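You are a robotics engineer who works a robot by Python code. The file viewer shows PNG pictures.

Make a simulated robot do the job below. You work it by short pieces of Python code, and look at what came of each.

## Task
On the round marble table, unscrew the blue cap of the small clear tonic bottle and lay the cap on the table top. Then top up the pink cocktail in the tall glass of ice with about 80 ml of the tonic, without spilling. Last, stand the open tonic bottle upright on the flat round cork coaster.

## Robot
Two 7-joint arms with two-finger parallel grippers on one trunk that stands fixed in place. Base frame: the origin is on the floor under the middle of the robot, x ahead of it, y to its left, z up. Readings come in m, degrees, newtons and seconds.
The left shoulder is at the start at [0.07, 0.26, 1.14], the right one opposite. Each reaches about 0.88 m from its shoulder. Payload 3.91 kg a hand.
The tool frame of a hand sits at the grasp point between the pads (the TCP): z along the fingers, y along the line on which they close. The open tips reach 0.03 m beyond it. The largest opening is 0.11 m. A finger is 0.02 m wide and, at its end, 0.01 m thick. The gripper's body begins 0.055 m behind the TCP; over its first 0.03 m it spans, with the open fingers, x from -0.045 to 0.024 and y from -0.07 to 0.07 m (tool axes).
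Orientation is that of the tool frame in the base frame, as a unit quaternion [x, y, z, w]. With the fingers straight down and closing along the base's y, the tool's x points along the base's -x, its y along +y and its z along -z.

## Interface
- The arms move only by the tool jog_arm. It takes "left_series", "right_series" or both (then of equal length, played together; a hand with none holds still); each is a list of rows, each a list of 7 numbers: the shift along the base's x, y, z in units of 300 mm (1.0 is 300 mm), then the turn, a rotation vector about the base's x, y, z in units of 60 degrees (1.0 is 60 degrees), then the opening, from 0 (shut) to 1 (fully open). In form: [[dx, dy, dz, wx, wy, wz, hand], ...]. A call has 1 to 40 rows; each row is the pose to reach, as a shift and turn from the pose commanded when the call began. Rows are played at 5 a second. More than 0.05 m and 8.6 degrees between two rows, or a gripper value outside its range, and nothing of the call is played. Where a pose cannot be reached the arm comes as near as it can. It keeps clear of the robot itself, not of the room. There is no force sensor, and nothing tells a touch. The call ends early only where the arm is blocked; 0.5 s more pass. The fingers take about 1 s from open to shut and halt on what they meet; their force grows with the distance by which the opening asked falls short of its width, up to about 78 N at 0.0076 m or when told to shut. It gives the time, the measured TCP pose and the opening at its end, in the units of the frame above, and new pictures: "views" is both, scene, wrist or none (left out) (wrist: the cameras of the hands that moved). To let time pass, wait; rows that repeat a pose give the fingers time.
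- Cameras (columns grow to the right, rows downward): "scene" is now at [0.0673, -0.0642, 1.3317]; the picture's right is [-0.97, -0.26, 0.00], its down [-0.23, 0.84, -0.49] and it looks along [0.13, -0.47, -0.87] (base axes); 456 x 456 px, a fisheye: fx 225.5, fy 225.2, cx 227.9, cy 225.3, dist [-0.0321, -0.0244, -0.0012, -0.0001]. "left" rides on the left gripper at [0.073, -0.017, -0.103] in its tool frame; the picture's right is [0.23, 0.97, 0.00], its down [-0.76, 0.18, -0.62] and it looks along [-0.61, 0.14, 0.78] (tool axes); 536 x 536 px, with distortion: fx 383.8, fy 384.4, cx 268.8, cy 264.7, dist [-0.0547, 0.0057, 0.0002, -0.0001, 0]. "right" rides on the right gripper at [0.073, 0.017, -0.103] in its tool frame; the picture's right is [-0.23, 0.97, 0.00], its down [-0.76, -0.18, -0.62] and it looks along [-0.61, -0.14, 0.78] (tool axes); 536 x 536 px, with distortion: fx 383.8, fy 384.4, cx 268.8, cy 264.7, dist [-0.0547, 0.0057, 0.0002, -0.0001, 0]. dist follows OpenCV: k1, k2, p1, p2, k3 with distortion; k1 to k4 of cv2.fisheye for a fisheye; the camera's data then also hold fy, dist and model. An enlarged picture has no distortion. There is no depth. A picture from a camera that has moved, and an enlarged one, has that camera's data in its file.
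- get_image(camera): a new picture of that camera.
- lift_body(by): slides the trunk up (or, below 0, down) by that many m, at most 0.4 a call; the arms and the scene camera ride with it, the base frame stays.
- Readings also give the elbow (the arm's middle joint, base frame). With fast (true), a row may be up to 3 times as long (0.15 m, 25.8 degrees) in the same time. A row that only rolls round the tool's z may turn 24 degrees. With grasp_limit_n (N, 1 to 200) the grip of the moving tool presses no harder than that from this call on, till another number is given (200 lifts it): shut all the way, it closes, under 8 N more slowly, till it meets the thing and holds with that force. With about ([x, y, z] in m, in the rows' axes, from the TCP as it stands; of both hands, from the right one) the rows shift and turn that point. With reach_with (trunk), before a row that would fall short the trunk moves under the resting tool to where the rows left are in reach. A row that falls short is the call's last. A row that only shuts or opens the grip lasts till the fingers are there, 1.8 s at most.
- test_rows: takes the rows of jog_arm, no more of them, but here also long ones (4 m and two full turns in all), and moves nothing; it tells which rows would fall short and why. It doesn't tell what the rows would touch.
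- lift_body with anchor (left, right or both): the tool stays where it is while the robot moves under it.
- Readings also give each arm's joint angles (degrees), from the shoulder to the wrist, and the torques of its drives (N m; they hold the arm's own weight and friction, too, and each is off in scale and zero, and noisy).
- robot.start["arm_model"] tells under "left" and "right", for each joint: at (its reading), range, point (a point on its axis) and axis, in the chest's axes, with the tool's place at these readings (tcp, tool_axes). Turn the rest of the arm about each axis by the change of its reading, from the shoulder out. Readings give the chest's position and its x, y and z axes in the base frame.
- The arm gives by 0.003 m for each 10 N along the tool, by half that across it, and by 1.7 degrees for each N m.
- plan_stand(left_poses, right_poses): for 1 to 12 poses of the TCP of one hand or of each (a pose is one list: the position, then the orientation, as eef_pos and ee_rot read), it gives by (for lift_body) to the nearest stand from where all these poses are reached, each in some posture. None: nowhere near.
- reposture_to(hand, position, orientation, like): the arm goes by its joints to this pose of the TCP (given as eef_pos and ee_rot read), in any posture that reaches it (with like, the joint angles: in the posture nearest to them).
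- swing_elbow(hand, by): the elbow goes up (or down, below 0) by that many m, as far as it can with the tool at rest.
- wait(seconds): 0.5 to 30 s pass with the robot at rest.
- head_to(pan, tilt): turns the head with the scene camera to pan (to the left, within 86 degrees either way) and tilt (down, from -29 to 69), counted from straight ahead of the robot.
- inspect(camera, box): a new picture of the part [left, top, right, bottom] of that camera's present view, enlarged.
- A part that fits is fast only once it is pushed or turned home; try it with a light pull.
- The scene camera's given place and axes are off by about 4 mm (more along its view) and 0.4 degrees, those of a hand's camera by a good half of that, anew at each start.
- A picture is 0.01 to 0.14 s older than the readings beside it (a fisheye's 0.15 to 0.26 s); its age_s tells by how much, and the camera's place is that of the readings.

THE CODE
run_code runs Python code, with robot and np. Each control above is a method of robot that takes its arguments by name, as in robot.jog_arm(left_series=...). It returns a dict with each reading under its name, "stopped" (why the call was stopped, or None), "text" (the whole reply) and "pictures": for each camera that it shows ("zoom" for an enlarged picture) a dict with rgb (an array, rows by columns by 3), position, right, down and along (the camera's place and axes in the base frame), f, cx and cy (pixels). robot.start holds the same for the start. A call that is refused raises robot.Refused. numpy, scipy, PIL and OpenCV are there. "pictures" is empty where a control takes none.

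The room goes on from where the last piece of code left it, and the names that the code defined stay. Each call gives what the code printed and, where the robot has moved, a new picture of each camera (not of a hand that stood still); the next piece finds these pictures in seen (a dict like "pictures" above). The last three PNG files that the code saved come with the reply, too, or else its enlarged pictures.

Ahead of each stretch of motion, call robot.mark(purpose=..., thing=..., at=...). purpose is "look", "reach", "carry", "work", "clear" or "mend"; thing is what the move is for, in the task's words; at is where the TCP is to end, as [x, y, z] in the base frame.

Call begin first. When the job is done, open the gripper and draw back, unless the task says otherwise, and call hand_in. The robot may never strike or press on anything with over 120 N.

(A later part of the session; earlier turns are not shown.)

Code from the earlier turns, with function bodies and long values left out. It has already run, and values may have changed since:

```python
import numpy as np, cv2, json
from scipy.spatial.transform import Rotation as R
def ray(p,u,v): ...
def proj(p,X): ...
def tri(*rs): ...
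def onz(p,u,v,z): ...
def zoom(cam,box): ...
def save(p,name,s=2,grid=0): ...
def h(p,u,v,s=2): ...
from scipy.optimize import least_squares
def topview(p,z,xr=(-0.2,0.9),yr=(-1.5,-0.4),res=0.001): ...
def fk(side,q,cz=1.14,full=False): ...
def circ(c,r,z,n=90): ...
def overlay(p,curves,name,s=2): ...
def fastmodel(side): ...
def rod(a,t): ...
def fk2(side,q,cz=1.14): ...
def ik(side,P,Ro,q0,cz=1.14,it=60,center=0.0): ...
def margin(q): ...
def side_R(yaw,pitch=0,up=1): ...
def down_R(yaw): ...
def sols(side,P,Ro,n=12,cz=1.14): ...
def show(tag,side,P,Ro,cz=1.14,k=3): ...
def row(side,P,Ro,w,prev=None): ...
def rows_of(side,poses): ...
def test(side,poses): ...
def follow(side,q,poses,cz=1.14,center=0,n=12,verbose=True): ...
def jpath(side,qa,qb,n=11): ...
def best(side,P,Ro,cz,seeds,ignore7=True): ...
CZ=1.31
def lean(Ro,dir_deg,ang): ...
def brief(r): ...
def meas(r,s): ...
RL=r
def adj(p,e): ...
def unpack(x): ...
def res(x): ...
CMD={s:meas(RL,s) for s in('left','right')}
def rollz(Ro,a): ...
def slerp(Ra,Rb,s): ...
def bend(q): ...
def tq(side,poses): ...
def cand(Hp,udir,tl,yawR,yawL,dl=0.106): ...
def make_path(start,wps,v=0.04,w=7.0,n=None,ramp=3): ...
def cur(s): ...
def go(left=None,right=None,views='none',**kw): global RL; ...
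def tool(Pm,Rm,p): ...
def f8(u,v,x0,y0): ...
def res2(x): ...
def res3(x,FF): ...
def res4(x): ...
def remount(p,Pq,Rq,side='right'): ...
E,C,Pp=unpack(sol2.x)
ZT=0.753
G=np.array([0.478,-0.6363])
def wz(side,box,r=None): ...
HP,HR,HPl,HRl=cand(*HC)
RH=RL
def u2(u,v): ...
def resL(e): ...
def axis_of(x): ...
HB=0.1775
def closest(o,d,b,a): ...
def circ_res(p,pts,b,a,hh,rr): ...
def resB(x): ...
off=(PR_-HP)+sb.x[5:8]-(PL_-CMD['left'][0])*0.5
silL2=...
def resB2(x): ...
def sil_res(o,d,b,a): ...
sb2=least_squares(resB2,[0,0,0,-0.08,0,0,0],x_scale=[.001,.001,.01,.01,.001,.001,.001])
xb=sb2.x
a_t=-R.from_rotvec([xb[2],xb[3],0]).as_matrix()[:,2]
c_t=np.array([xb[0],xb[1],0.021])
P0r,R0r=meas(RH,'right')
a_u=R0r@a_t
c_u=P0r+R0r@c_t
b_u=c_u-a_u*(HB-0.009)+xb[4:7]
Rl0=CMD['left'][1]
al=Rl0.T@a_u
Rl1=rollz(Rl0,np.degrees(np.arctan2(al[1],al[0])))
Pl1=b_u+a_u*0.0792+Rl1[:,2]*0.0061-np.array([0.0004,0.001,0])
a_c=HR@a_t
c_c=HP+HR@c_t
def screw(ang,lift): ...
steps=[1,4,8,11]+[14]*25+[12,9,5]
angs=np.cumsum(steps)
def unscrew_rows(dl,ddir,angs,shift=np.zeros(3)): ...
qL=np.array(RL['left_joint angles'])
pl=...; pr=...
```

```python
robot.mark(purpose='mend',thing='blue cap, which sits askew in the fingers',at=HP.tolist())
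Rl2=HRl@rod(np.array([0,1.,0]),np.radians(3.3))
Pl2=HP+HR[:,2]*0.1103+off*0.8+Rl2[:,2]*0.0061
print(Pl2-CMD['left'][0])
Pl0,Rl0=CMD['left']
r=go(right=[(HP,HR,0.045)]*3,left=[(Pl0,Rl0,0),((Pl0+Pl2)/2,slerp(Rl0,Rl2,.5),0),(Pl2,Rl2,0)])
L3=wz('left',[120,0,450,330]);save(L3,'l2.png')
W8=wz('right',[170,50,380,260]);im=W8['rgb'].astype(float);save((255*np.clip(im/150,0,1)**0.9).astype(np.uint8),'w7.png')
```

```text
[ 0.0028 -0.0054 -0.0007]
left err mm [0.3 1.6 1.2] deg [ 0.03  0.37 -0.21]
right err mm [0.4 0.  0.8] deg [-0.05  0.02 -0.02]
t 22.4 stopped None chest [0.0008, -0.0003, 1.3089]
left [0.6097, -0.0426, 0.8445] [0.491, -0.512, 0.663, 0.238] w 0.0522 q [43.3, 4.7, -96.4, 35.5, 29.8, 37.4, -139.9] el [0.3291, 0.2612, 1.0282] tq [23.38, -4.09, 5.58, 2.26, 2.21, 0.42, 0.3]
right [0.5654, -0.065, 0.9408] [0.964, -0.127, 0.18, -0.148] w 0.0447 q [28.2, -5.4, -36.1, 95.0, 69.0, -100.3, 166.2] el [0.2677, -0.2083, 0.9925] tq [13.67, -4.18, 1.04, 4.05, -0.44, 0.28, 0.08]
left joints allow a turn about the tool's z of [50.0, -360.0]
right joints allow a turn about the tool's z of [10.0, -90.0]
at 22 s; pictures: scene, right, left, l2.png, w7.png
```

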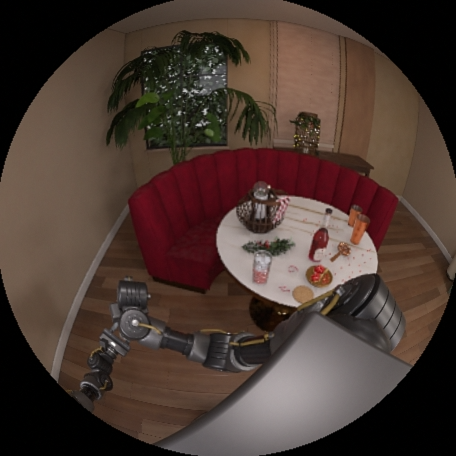

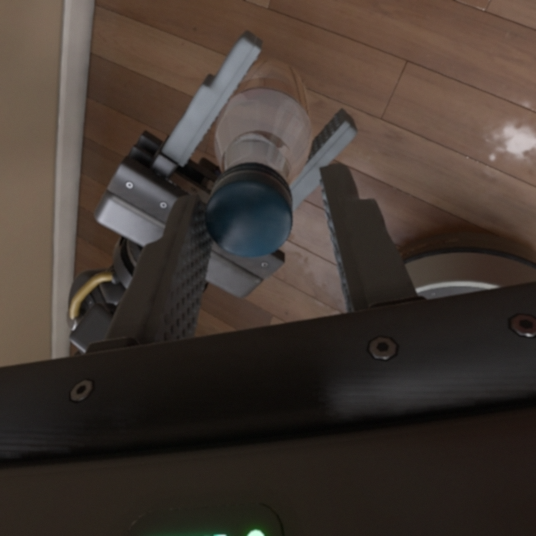

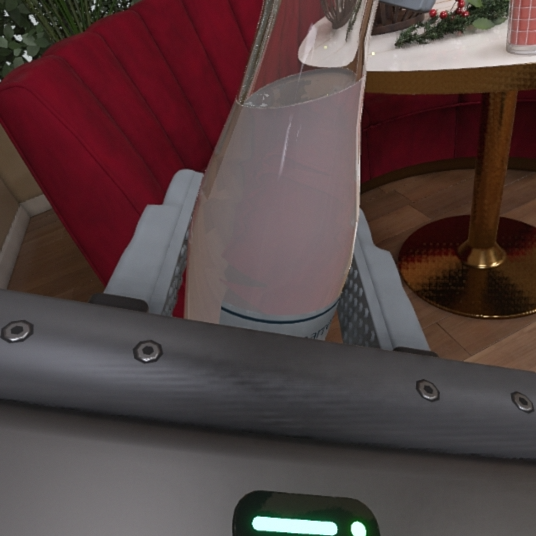

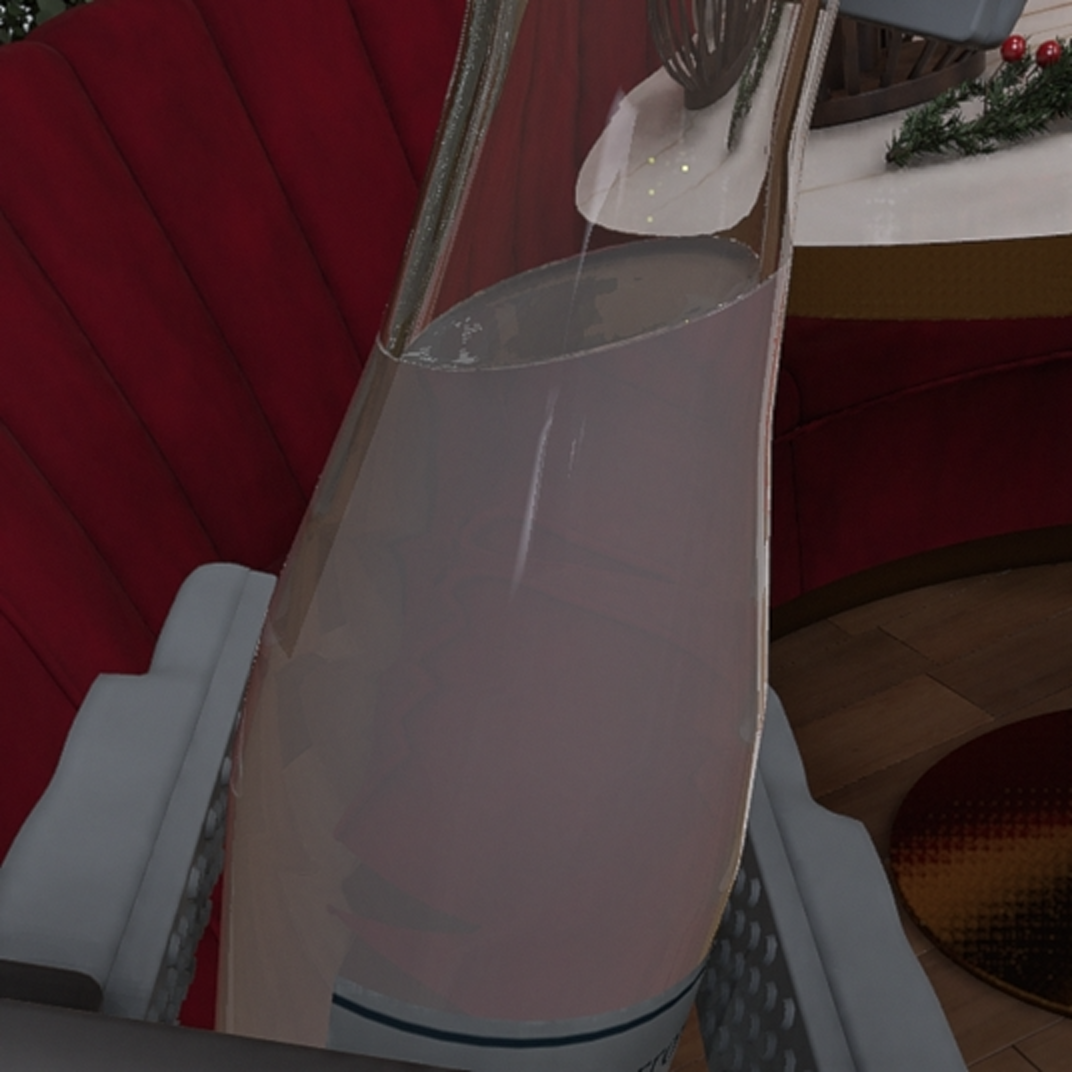

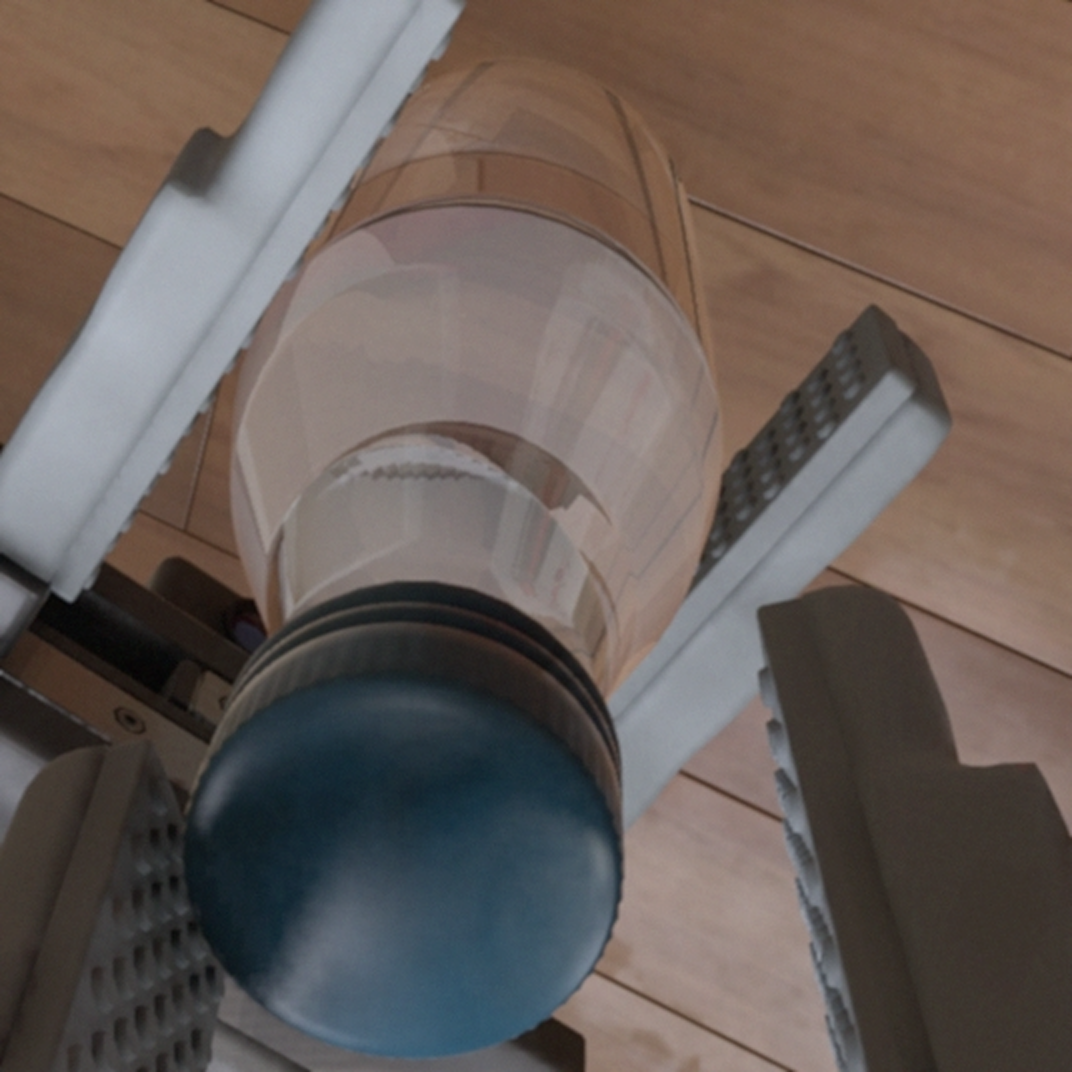

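```python
PL_,RL_=meas(RL,'left');PR_,RR_=meas(RL,'right')
L3a=adj(L3,E['l']);W8a=adj(W8,E['r'])
def axis_of3(x):
    Rb=RR_@R.from_rotvec([x[2],x[3],0]).as_matrix();c=tool(PR_,RR_,[x[0],x[1],0.021+x[7]]);a=-Rb[:,2]
    return c-a*(HB-0.009),a
def resB3(x):
    b,a=axis_of3(x)
    out=[sil_res(*h(L3a,*uv),b+x[4:7],a) for uv in silL2]
    out+=circ_res(W8a,[(185,860),(623,865),(400,1057),(395,674),(245,995),(565,1000),(250,730),(550,725)],b,a,HB,0.0153)
    out+=[sil_res(*h(W8a,*uv),b,a) for uv in[(515,56),(440,78),(600,82),(660,150),(700,260),(722,440),(700,570),(231,470),(245,570)]]
    out+=list(x[4:7]*0.3)
    return np.array(out)/0.0004
sb3=least_squares(resB3,[0,0,0,0,0,0,0,0],x_scale=[.001,.001,.01,.01,.001,.001,.001,.001]);print(sb3.x,np.degrees(sb3.x[2:4]),sb3.fun.round(1))
b,a=axis_of3(sb3.x)
print('in left tool: axis',RL_.T@a,'base',RL_.T@(b+sb3.x[4:7]-PL_))
# rigid move that takes the bottle onto the right tool's axis, cap top at 0.0115
top=b+a*HB;top_t=tool(PR_,RR_,[0,0,0.0115]);a_t2=-RR_[:,2]
ax=np.cross(a,a_t2);Q=rod(ax/np.linalg.norm(ax),np.arcsin(np.linalg.norm(ax)))
Pl3=CMD['left'][0]+(top_t+Q@(PL_-top)-PL_);Rl3=Q@CMD['left'][1]
print(Pl3-CMD['left'][0],np.degrees(np.linalg.norm(ax)),top_t-top)
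print(tq('right',[(HP,rollz(HR,-t),0) for t in range(20,481,20)]))
```

```text
[ 0.0038 -0.0038 -0.036  -0.0491  0.001   0.0015  0.0002 -0.0022] [-2.0616 -2.8139] [ 1.9 -0.1 -0.9  0.   0.4  0.3 -0.2 -0.1 -0.5  0.7  0.1  0.1 -0.6 -0.3
 -0.2 -0.3 -0.3 -0.1  1.4 -0.5 -0.1 -0.6 -0.3  0.3 -0.9 -1.4  0.5  1.4
 -0.5  0.8 -1.6  0.6  0.1  1.3  0.5  1.1  0.7  1.1  0.1]
in left tool: axis [ 0.9967 -0.056   0.0594] base [-0.0789  0.0041 -0.0108]
[ 0.0011 -0.0003 -0.0016] 3.4860925639847387 [-0.004  -0.0022 -0.0041]
every row is in reach
at 22 s; pictures: scene
```

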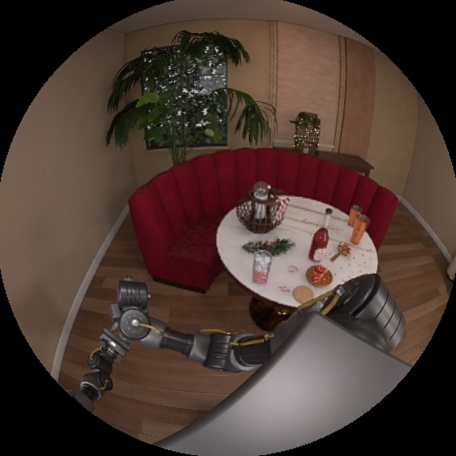

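```python
Pl3=Pl3+HR[:,2]*0.0004
Pl0,Rl0=CMD['left']
r=go(right=[(HP,HR,0.045),(HP,HR,0.045),(HP,HR,0.042),(HP,HR,0.0)],left=[((Pl0+Pl3)/2,slerp(Rl0,Rl3,.5),0),(Pl3,Rl3,0)])
W9=wz('right',[170,40,390,260]);im=W9['rgb'].astype(float);save((255*np.clip(im/150,0,1)**0.9).astype(np.uint8),'w7.png')
PR_,RR_=meas(RL,'right');PL_,RL_=meas(RL,'left')
def circ3(c,a,r,n=90):
    u=np.cross(a,[1,0,0]);u/=np.linalg.norm(u);v=np.cross(a,u);t=np.linspace(0,2*np.pi,n)[:,None];return c+r*(np.cos(t)*u+np.sin(t)*v)
cs=[circ3(tool(PR_,RR_,[0,0,z]),RR_[:,2],rr) for z,rr in((0.012,0.0153),(0.012+HB-0.003,0.026),(0.012+HB-0.095,0.0251))]
pp=adj(W9,E['r']);pp['rgb']=(255*np.clip(im/150,0,1)**0.9).astype(np.uint8);overlay(pp,cs,'w7.png')
print(tq('right',[(HP,rollz(HR,-t),0) for t in range(20,481,20)]))
```

```text
left err mm [0.1 1.3 2.1] deg [-0.36  0.29  0.12]
right err mm [0.7 0.4 1.2] deg [-0.02  0.24  0.02]
t 24.2 stopped None chest [0.0009, -0.0001, 1.3089]
left [0.6108, -0.0431, 0.8435] [0.474, -0.524, 0.673, 0.219] w 0.0522 q [42.9, 3.4, -96.2, 32.5, 30.9, 39.1, -142.1] el [0.3255, 0.2541, 1.028] tq [22.41, -4.6, 4.12, 2.66, 1.97, 0.41, 0.11]
right [0.5657, -0.0646, 0.9412] [0.964, -0.127, 0.178, -0.148] w 0.0287 q [28.3, -5.4, -36.1, 94.9, 68.9, -100.6, 166.3] el [0.2701, -0.2077, 0.9891] tq [15.17, -4.13, 0.46, 4.4, -0.5, 0.46, 0.12]
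left joints allow a turn about the tool's z of [50.0, -360.0]
right joints allow a turn about the tool's z of [10.0, -90.0]
every row is in reach
at 24 s; pictures: scene, right, left, w7.png
```

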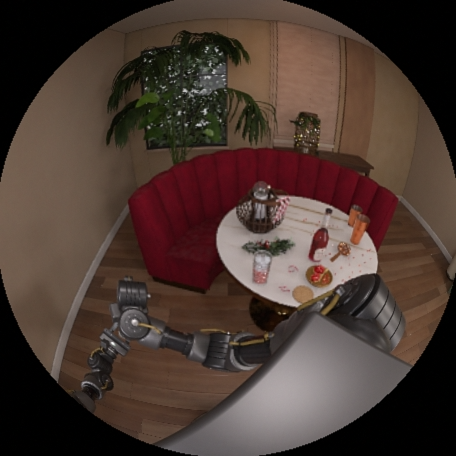

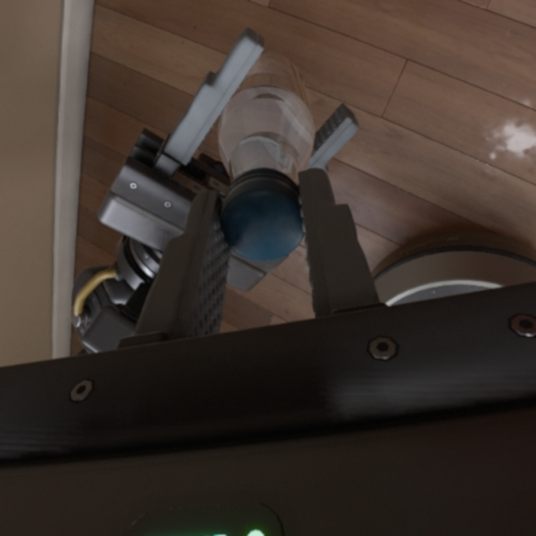

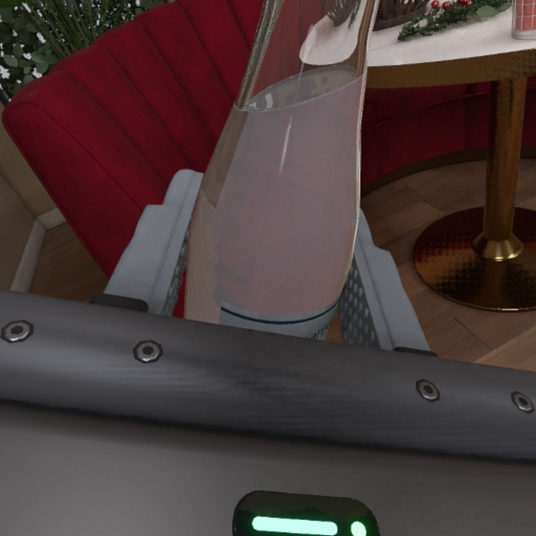

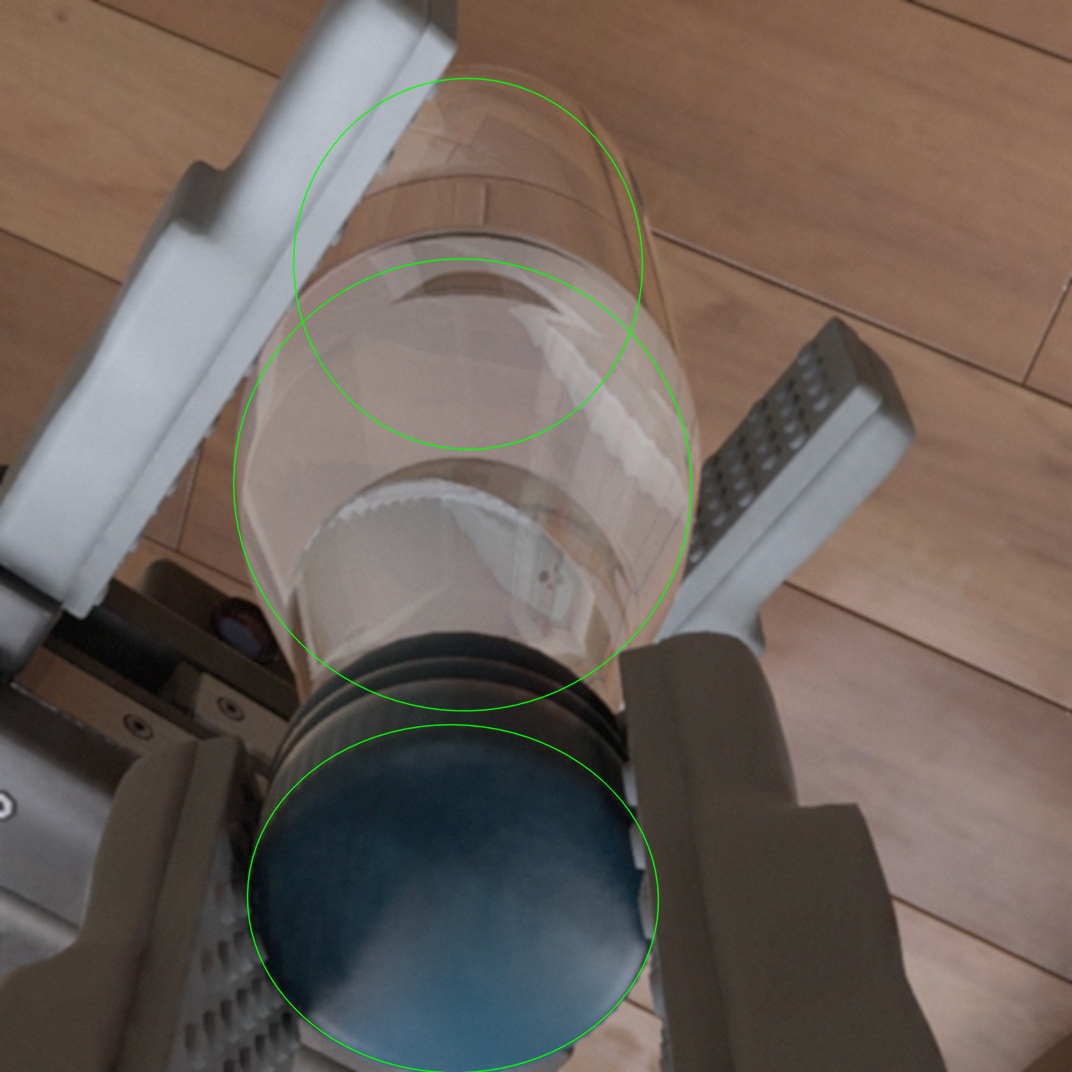

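```python
robot.mark(purpose='work',thing='blue cap: unscrew it',at=HP.tolist())
steps=[5,10,15]+[19]*18+[15,9,4];angs=np.cumsum(steps);print(angs[-1],len(angs))
Pl0,Rl0=CMD['left']
pr=[(HP,rollz(HR,-t),0) for t in angs];pl=[(Pl0+HR[:,2]*0.003*t/400,Rl0,0) for t in angs]
t_=robot.test_rows(left_series=rows_of('left',pl),right_series=rows_of('right',pr))['text'];print(t_)
if 'every row' in t_:
    r=go(left=pl,right=pr)
    W10=wz('right',[170,40,390,260]);save(W10,'w7.png')
```

```text
400 24
right hand would fall short: row 21, 22, 23, 24 (row 21: the arm would meet the robot's body; short by 0.0 m and 11.0 degrees; another posture of the arm reaches the last pose; with reach_with the robot looks for a place from which the rows are in reach)
at 24 s; pictures: scene
```

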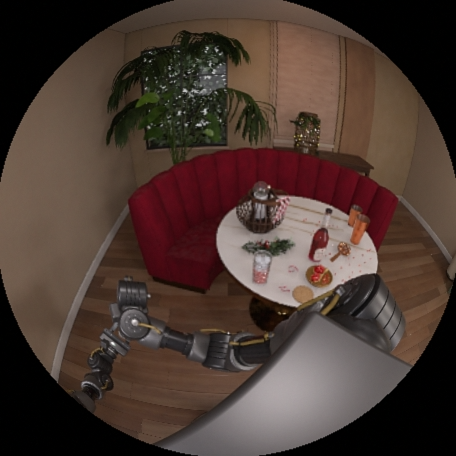

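```python
steps=[5,10,15]+[19]*16+[12,6];angs=np.cumsum(steps);print(angs[-1],len(angs))
pr=[(HP,rollz(HR,-t),0) for t in angs];pl=[(Pl0+HR[:,2]*0.003*t/360,Rl0,0) for t in angs]
t_=robot.test_rows(left_series=rows_of('left',pl),right_series=rows_of('right',pr))['text'];print(t_)
if 'every row' in t_:
    r=go(left=pl,right=pr)
    W10=wz('right',[170,40,390,260]);save(W10,'w7.png')
```

```text
352 21
every row is in reach
left err mm [0.1 2.1 1. ] deg [-0.04  0.18  0.14]
right err mm [ 2.1 -1.3 -0.5] deg [-0.   -0.09  0.09]
t 29.0 stopped None chest [0.0006, -0.0003, 1.3085]
left [0.6119, -0.0416, 0.8398] [0.474, -0.526, 0.672, 0.217] w 0.0519 q [42.5, 2.3, -95.2, 29.6, 30.5, 41.0, -142.5] el [0.3251, 0.2445, 1.0268] tq [22.93, -3.89, 4.83, 2.07, 2.24, 0.39, 0.22]
right [0.5671, -0.0663, 0.9395] [0.953, -0.193, 0.17, -0.161] w 0.0287 q [21.9, -8.9, -24.1, 99.2, 34.8, -97.0, -165.0] el [0.233, -0.1916, 0.9757] tq [12.64, -4.07, -0.14, 4.73, -0.42, 0.58, 0.12]
left joints allow a turn about the tool's z of [40.0, -360.0]
right joints allow a turn about the tool's z of [140.0, 0.0]
at 29 s; pictures: scene, right, left, w7.png
```

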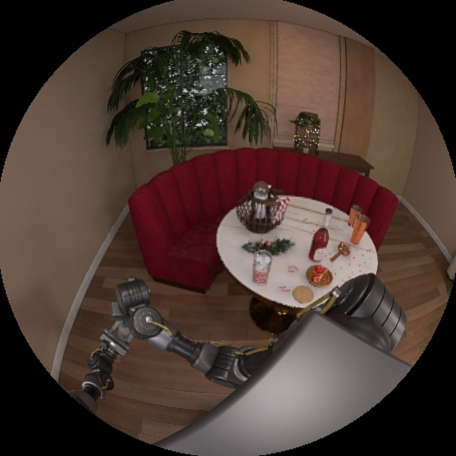

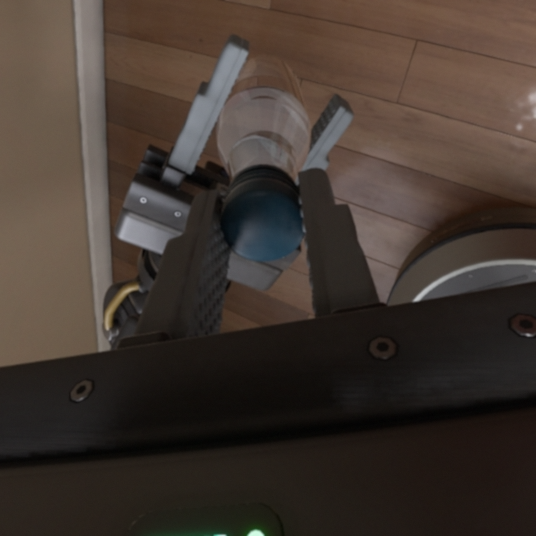

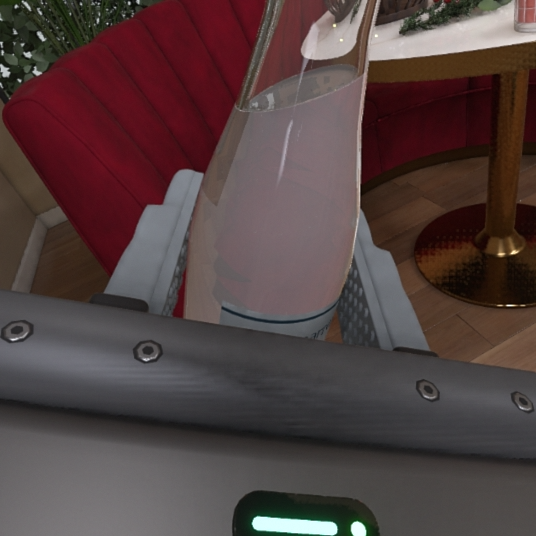

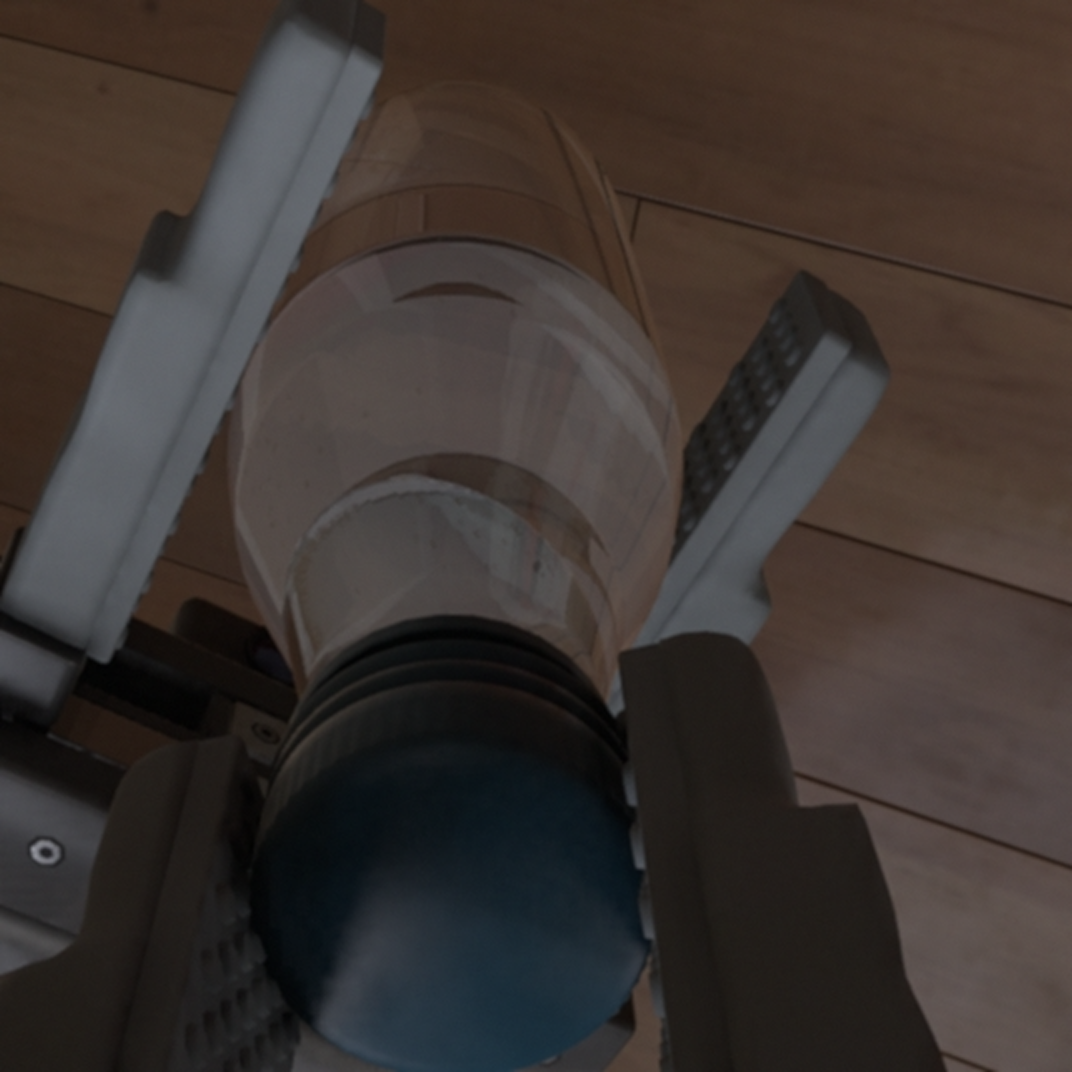

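```python
RU=CMD['right'][1];before=RL
r=go(right=[(HP-HR[:,2]*0.003,RU,0),(HP-HR[:,2]*0.007,RU,0)])
for s in('left','right'): print(s,'moved along the axis mm',-(meas(r,s)[0]-meas(before,s)[0])@HR[:,2]*1000)
W10=wz('right',[170,40,390,260]);im=W10['rgb'].astype(float);save((255*np.clip(im/130,0,1)**0.9).astype(np.uint8),'w7.png')
```

```text
right err mm [ 0.6 -0.  -0.3] deg [ 0.09 -0.22  0.09]
t 29.7 stopped None chest [0.0006, -0.0003, 1.3088]
left [0.6115, -0.0415, 0.8396] [0.473, -0.527, 0.673, 0.215] w 0.0519 q [42.4, 2.2, -95.1, 29.3, 30.6, 41.3, -142.7] el [0.3243, 0.2428, 1.03] tq [23.19, -4.45, 5.75, 1.63, 2.36, 0.22, 0.39]
right [0.5629, -0.0667, 0.9459] [0.953, -0.193, 0.171, -0.162] w 0.0287 q [21.5, -8.6, -23.8, 100.8, 31.9, -97.9, -162.2] el [0.2311, -0.1946, 0.9725] tq [12.95, -3.66, -0.35, 4.48, -0.39, 0.01, 0.13]
right joints allow a turn about the tool's z of [130.0, 0.0]
left moved along the axis mm -0.04825682440586369
right moved along the axis mm 7.415697351146246
at 30 s; pictures: scene, right, w7.png
```

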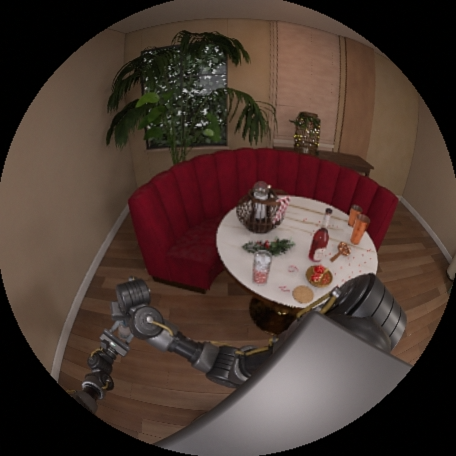

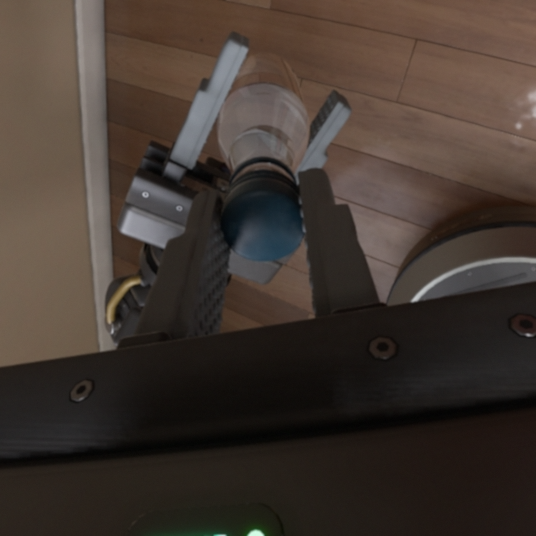

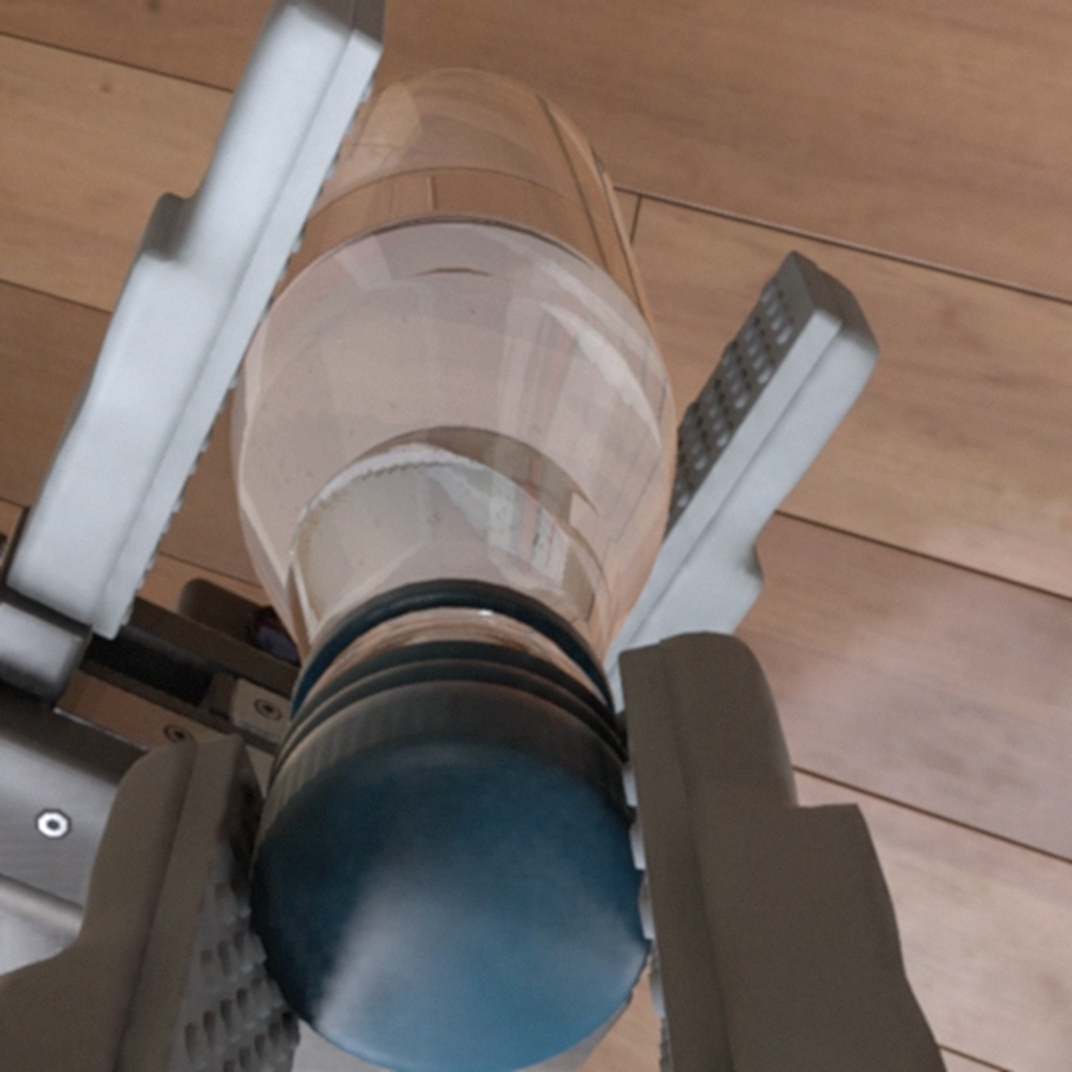

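```python
A6=zoom('scene',[235,225,345,335])
save(topview(adj(A6,E['s']),ZT,xr=(0.08,0.68),yr=(-1.05,-0.5),res=0.0006),'t1.png',1)
qR=np.array(RL['right_joint angles']);qL=np.array(RL['left_joint angles'])
LAY=np.array([0.372,-0.728,ZT+0.0284]);Rlay=down_R(60)
wp=[(HP-HR[:,2]*0.026,RU,0),([0.575,-0.16,0.97],lean(down_R(145),20,29),0),([0.52,-0.42,0.955],lean(down_R(105),-20,28),0),([0.385,-0.63,0.94],lean(down_R(70),-50,18),0),(LAY+[-0.003,0.008,.085],lean(Rlay,-55,3),0),(LAY+[0,0,0.02],Rlay,0)]
follow('right',qR,wp,CZ,center=1)
pr=make_path(cur('right'),wp,v=0.035,w=7,ramp=3);print(len(pr))
aL=np.array([0.9967,-0.056,0.0594]);aL/=np.linalg.norm(aL);bL=np.array([-0.0789,0.0041,-0.0108])
def hold_pose(base,yaw,aL,bL):
    Ro=side_R(yaw);a=Ro@aL;ax=np.cross(a,[0,0,1.]);Ro=rod(ax/np.linalg.norm(ax),np.arcsin(np.linalg.norm(ax)))@Ro
    return np.array(base)-Ro@bL,Ro
H2=np.array([0.53,-0.14,0.85]);Pl4,Rl4=hold_pose(H2,-88,aL,bL)
follow('left',qL,[(Pl4,Rl4,0)],CZ,center=1)
pl=make_path(cur('left'),[(Pl4,Rl4,0)],v=0.02,w=4,ramp=4);print(len(pl))
pl=[cur('left')]*(len(pr)-len(pl))+pl
print(robot.test_rows(left_series=rows_of('left',pl),right_series=rows_of('right',pr))['text'])
for (P,Ro,_),l in zip(pr,pl):
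    corners=tool(P,Ro,[[x,y,z] for x in(-.045,0,.024) for y in(-.07,0,.07) for z in(-.055,-.085)]+[[0,0,.03],[0,.03,.03],[0,-.03,.03],[.09,.017,-.11]])
    dxy=np.hypot(*(corners[:,:2]-G).T)-0.039;dz=corners[:,2]-0.901
    print(P.round(3),'glass clearance %.3f'%np.hypot(np.maximum(dxy,0),np.maximum(dz,0)).min(),l[0].round(3))
```

```text
[ 0.555 -0.071  0.963] [  20.  -10.  -18.  105.   14. -101. -150.] err 0.000 [ 0.23 -0.18  0.97]
[ 0.575 -0.16   0.97 ] [  20.   -7.   -7.  108.    7. -100. -144.] err 0.000 [ 0.23 -0.21  0.97]
[ 0.52  -0.42   0.955] [  13.    9.   13.  114.   11. -101. -129.] err 0.000 [ 0.18 -0.32  0.95]
[ 0.385 -0.63   0.94 ] [  10.   18.   41.  106.   15. -108. -126.] err 0.000 [ 0.16 -0.4   0.97]
[ 0.369 -0.72   0.866] [  19.   27.   50.   72.    7. -101. -122.] err 0.000 [ 0.2  -0.45  1.01]
[ 0.372 -0.728  0.801] [  21.   30.   52.   54.   -1.  -90. -117.] err 0.000 [ 0.2  -0.47  1.02]
27
[ 0.53  -0.146  0.93 ] [  52.    4. -102.   55.   20.   39. -120.] err 0.000 [0.36 0.26 1.07]
13
every row is in reach
[ 0.56  -0.067  0.951] glass clearance 0.453 [ 0.612 -0.044  0.839]
[ 0.555 -0.074  0.964] glass clearance 0.449 [ 0.612 -0.044  0.839]
[ 0.563 -0.102  0.968] glass clearance 0.426 [ 0.612 -0.044  0.839]
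[ 0.572 -0.134  0.97 ] glass clearance 0.398 [ 0.612 -0.044  0.839]
[ 0.575 -0.168  0.97 ] glass clearance 0.368 [ 0.612 -0.044  0.839]
[ 0.573 -0.202  0.969] glass clearance 0.339 [ 0.612 -0.044  0.839]
[ 0.569 -0.236  0.968] glass clearance 0.310 [ 0.612 -0.044  0.839]
[ 0.563 -0.27   0.966] glass clearance 0.281 [ 0.612 -0.044  0.839]
[ 0.555 -0.303  0.964] glass clearance 0.254 [ 0.612 -0.044  0.839]
[ 0.546 -0.336  0.961] glass clearance 0.228 [ 0.612 -0.044  0.839]
[ 0.537 -0.368  0.959] glass clearance 0.204 [ 0.612 -0.044  0.839]
[ 0.526 -0.401  0.956] glass clearance 0.181 [ 0.612 -0.044  0.839]
[ 0.515 -0.433  0.954] glass clearance 0.154 [ 0.612 -0.044  0.839]
[ 0.499 -0.463  0.953] glass clearance 0.124 [ 0.612 -0.044  0.839]
[ 0.48  -0.491  0.951] glass clearance 0.098 [ 0.611 -0.045  0.84 ]
[ 0.458 -0.517  0.95 ] glass clearance 0.076 [ 0.607 -0.049  0.844]
[ 0.437 -0.544  0.949] glass clearance 0.054 [ 0.602 -0.056  0.85 ]
[ 0.416 -0.571  0.947] glass clearance 0.035 [ 0.594 -0.066  0.859]
[ 0.398 -0.599  0.944] glass clearance 0.027 [ 0.584 -0.078  0.869]
[ 0.385 -0.63   0.94 ] glass clearance 0.028 [ 0.575 -0.089  0.879]
[ 0.378 -0.661  0.928] glass clearance 0.042 [ 0.566 -0.101  0.889]
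[ 0.373 -0.689  0.909] glass clearance 0.064 [ 0.557 -0.112  0.899]
[ 0.37  -0.712  0.884] glass clearance 0.053 [ 0.548 -0.123  0.909]
[ 0.369 -0.723  0.852] glass clearance 0.048 [ 0.54  -0.133  0.918]
[ 0.37  -0.727  0.824] glass clearance 0.051 [ 0.534 -0.14   0.924]
[ 0.371 -0.728  0.807] glass clearance 0.052 [ 0.531 -0.145  0.928]
[ 0.372 -0.728  0.801] glass clearance 0.052 [ 0.53  -0.146  0.93 ]
at 30 s; pictures: scene, t1.png
```

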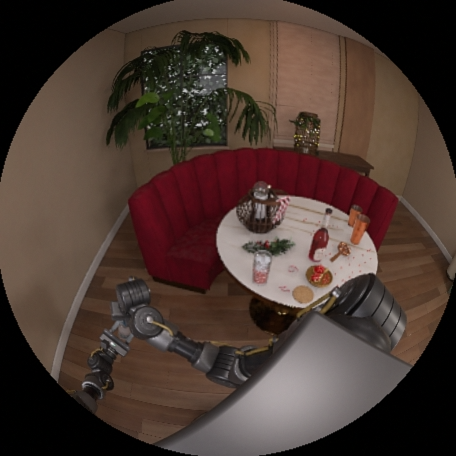

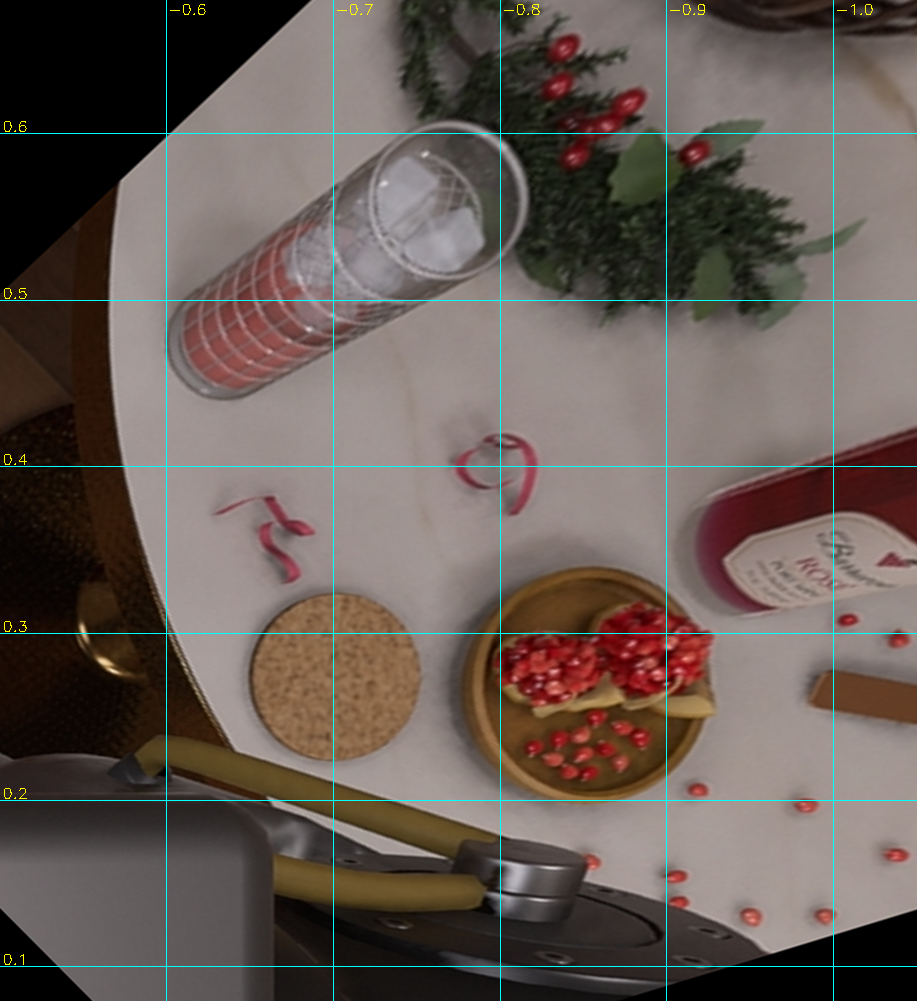

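```python
LAY=np.array([0.370,-0.731,ZT+0.0284])
wp=[(HP-HR[:,2]*0.02,RU,0),(HP-HR[:,2]*0.032+[0,-0.006,0],RU,0),([0.57,-0.16,0.975],lean(down_R(145),20,30),0),([0.50,-0.41,0.965],lean(down_R(105),-20,31),0),([0.365,-0.615,0.955],lean(down_R(70),-52,23),0),(LAY+[-0.006,0.010,.09],lean(Rlay,-55,5),0),(LAY+[0,0,0.018],Rlay,0)]
pr=make_path(cur('right'),wp,v=0.035,w=7,ramp=4);print(len(pr))
pl=make_path(cur('left'),[(Pl4,Rl4,0)],v=0.02,w=3,ramp=4)
pl=[cur('left')]*(len(pr)-len(pl))+pl
t_=robot.test_rows(left_series=rows_of('left',pl),right_series=rows_of('right',pr))['text'];print(t_)
def gclear(P,Ro):
    corners=tool(P,Ro,[[x,y,z] for x in(-.045,0,.024) for y in(-.07,-.035,0,.035,.07) for z in(-.055,-.085)]+[[0,0,.03],[0,.03,.03],[0,-.03,.03],[.09,.017,-.11]])
    dxy=np.hypot(*(corners[:,:2]-G).T)-0.039;dz=corners[:,2]-0.901
    return np.hypot(np.maximum(dxy,0),np.maximum(dz,0)).min()
cl=min(gclear(P,Ro) for P,Ro,_ in pr);print('clear',cl,[np.round(HR.T@(p[0]-HP),3) for p in pr[:5]])
if 'every row' in t_ and cl>0.04:
    robot.mark(purpose='carry',thing='blue cap, to the table top',at=LAY.tolist())
    r=go(left=pl,right=pr)
```

```text
28
every row is in reach
clear 0.052341145826281486 [array([-0.   , -0.   , -0.011]), array([ 0.   ,  0.001, -0.024]), array([ 0.007,  0.015, -0.037]), array([ 0.024,  0.039, -0.044]), array([ 0.041,  0.068, -0.05 ])]
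left err mm [0.2 1.7 0.9] deg [0.02 0.06 0.06]
right err mm [-0.4 -0.4  1. ] deg [-0.04 -0.16 -0.25]
t 35.8 stopped None chest [0.0019, -0.0003, 1.3108]
left [0.5301, -0.1444, 0.9304] [0.48, -0.49, 0.537, 0.491] w 0.0519 q [51.3, 5.1, -99.3, 55.7, 17.1, 38.7, -122.1] el [0.3631, 0.262, 1.0656] tq [23.18, -6.11, 8.28, 3.03, 2.07, 0.53, 0.23]
right [0.3696, -0.7314, 0.8004] [-0.498, 0.867, -0.001, 0.001] w 0.0287 q [26.8, 29.7, 47.4, 48.4, 36.0, -86.7, -149.8] el [0.2281, -0.4648, 1.0366] tq [11.1, 14.53, -1.22, 4.45, -0.16, -0.07, 0.18]
left joints allow a turn about the tool's z of [90.0, -360.0]
right joints allow a turn about the tool's z of [360.0, -130.0]
at 36 s; pictures: scene, right, left
```

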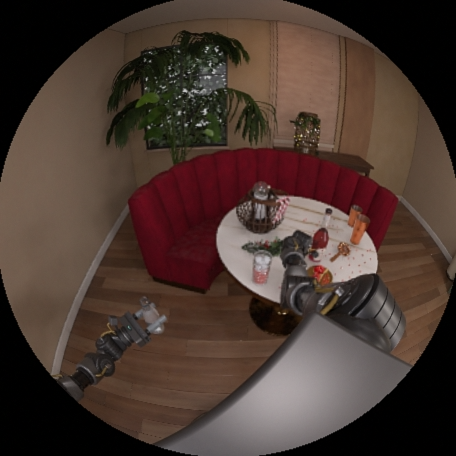

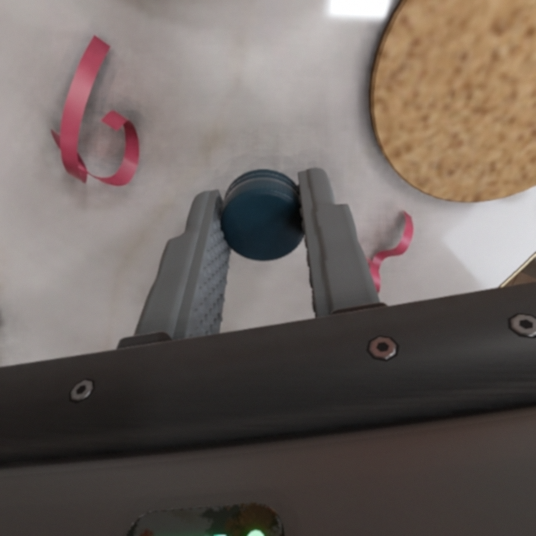

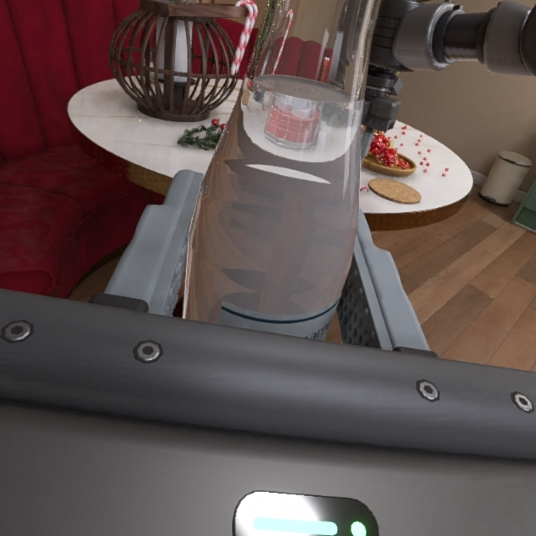

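```python
W11=wz('right',[340,0,536,260]);save(W11,'w7.png')
W12=wz('right',[30,20,210,200]);save(W12,'w8.png')
L4=wz('left',[120,0,450,330]);save(L4,'l2.png');RL4=RL
print(W11['rgb'].shape)
```

```text
(536, 536, 3)
at 36 s; pictures: w7.png, w8.png, l2.png
```

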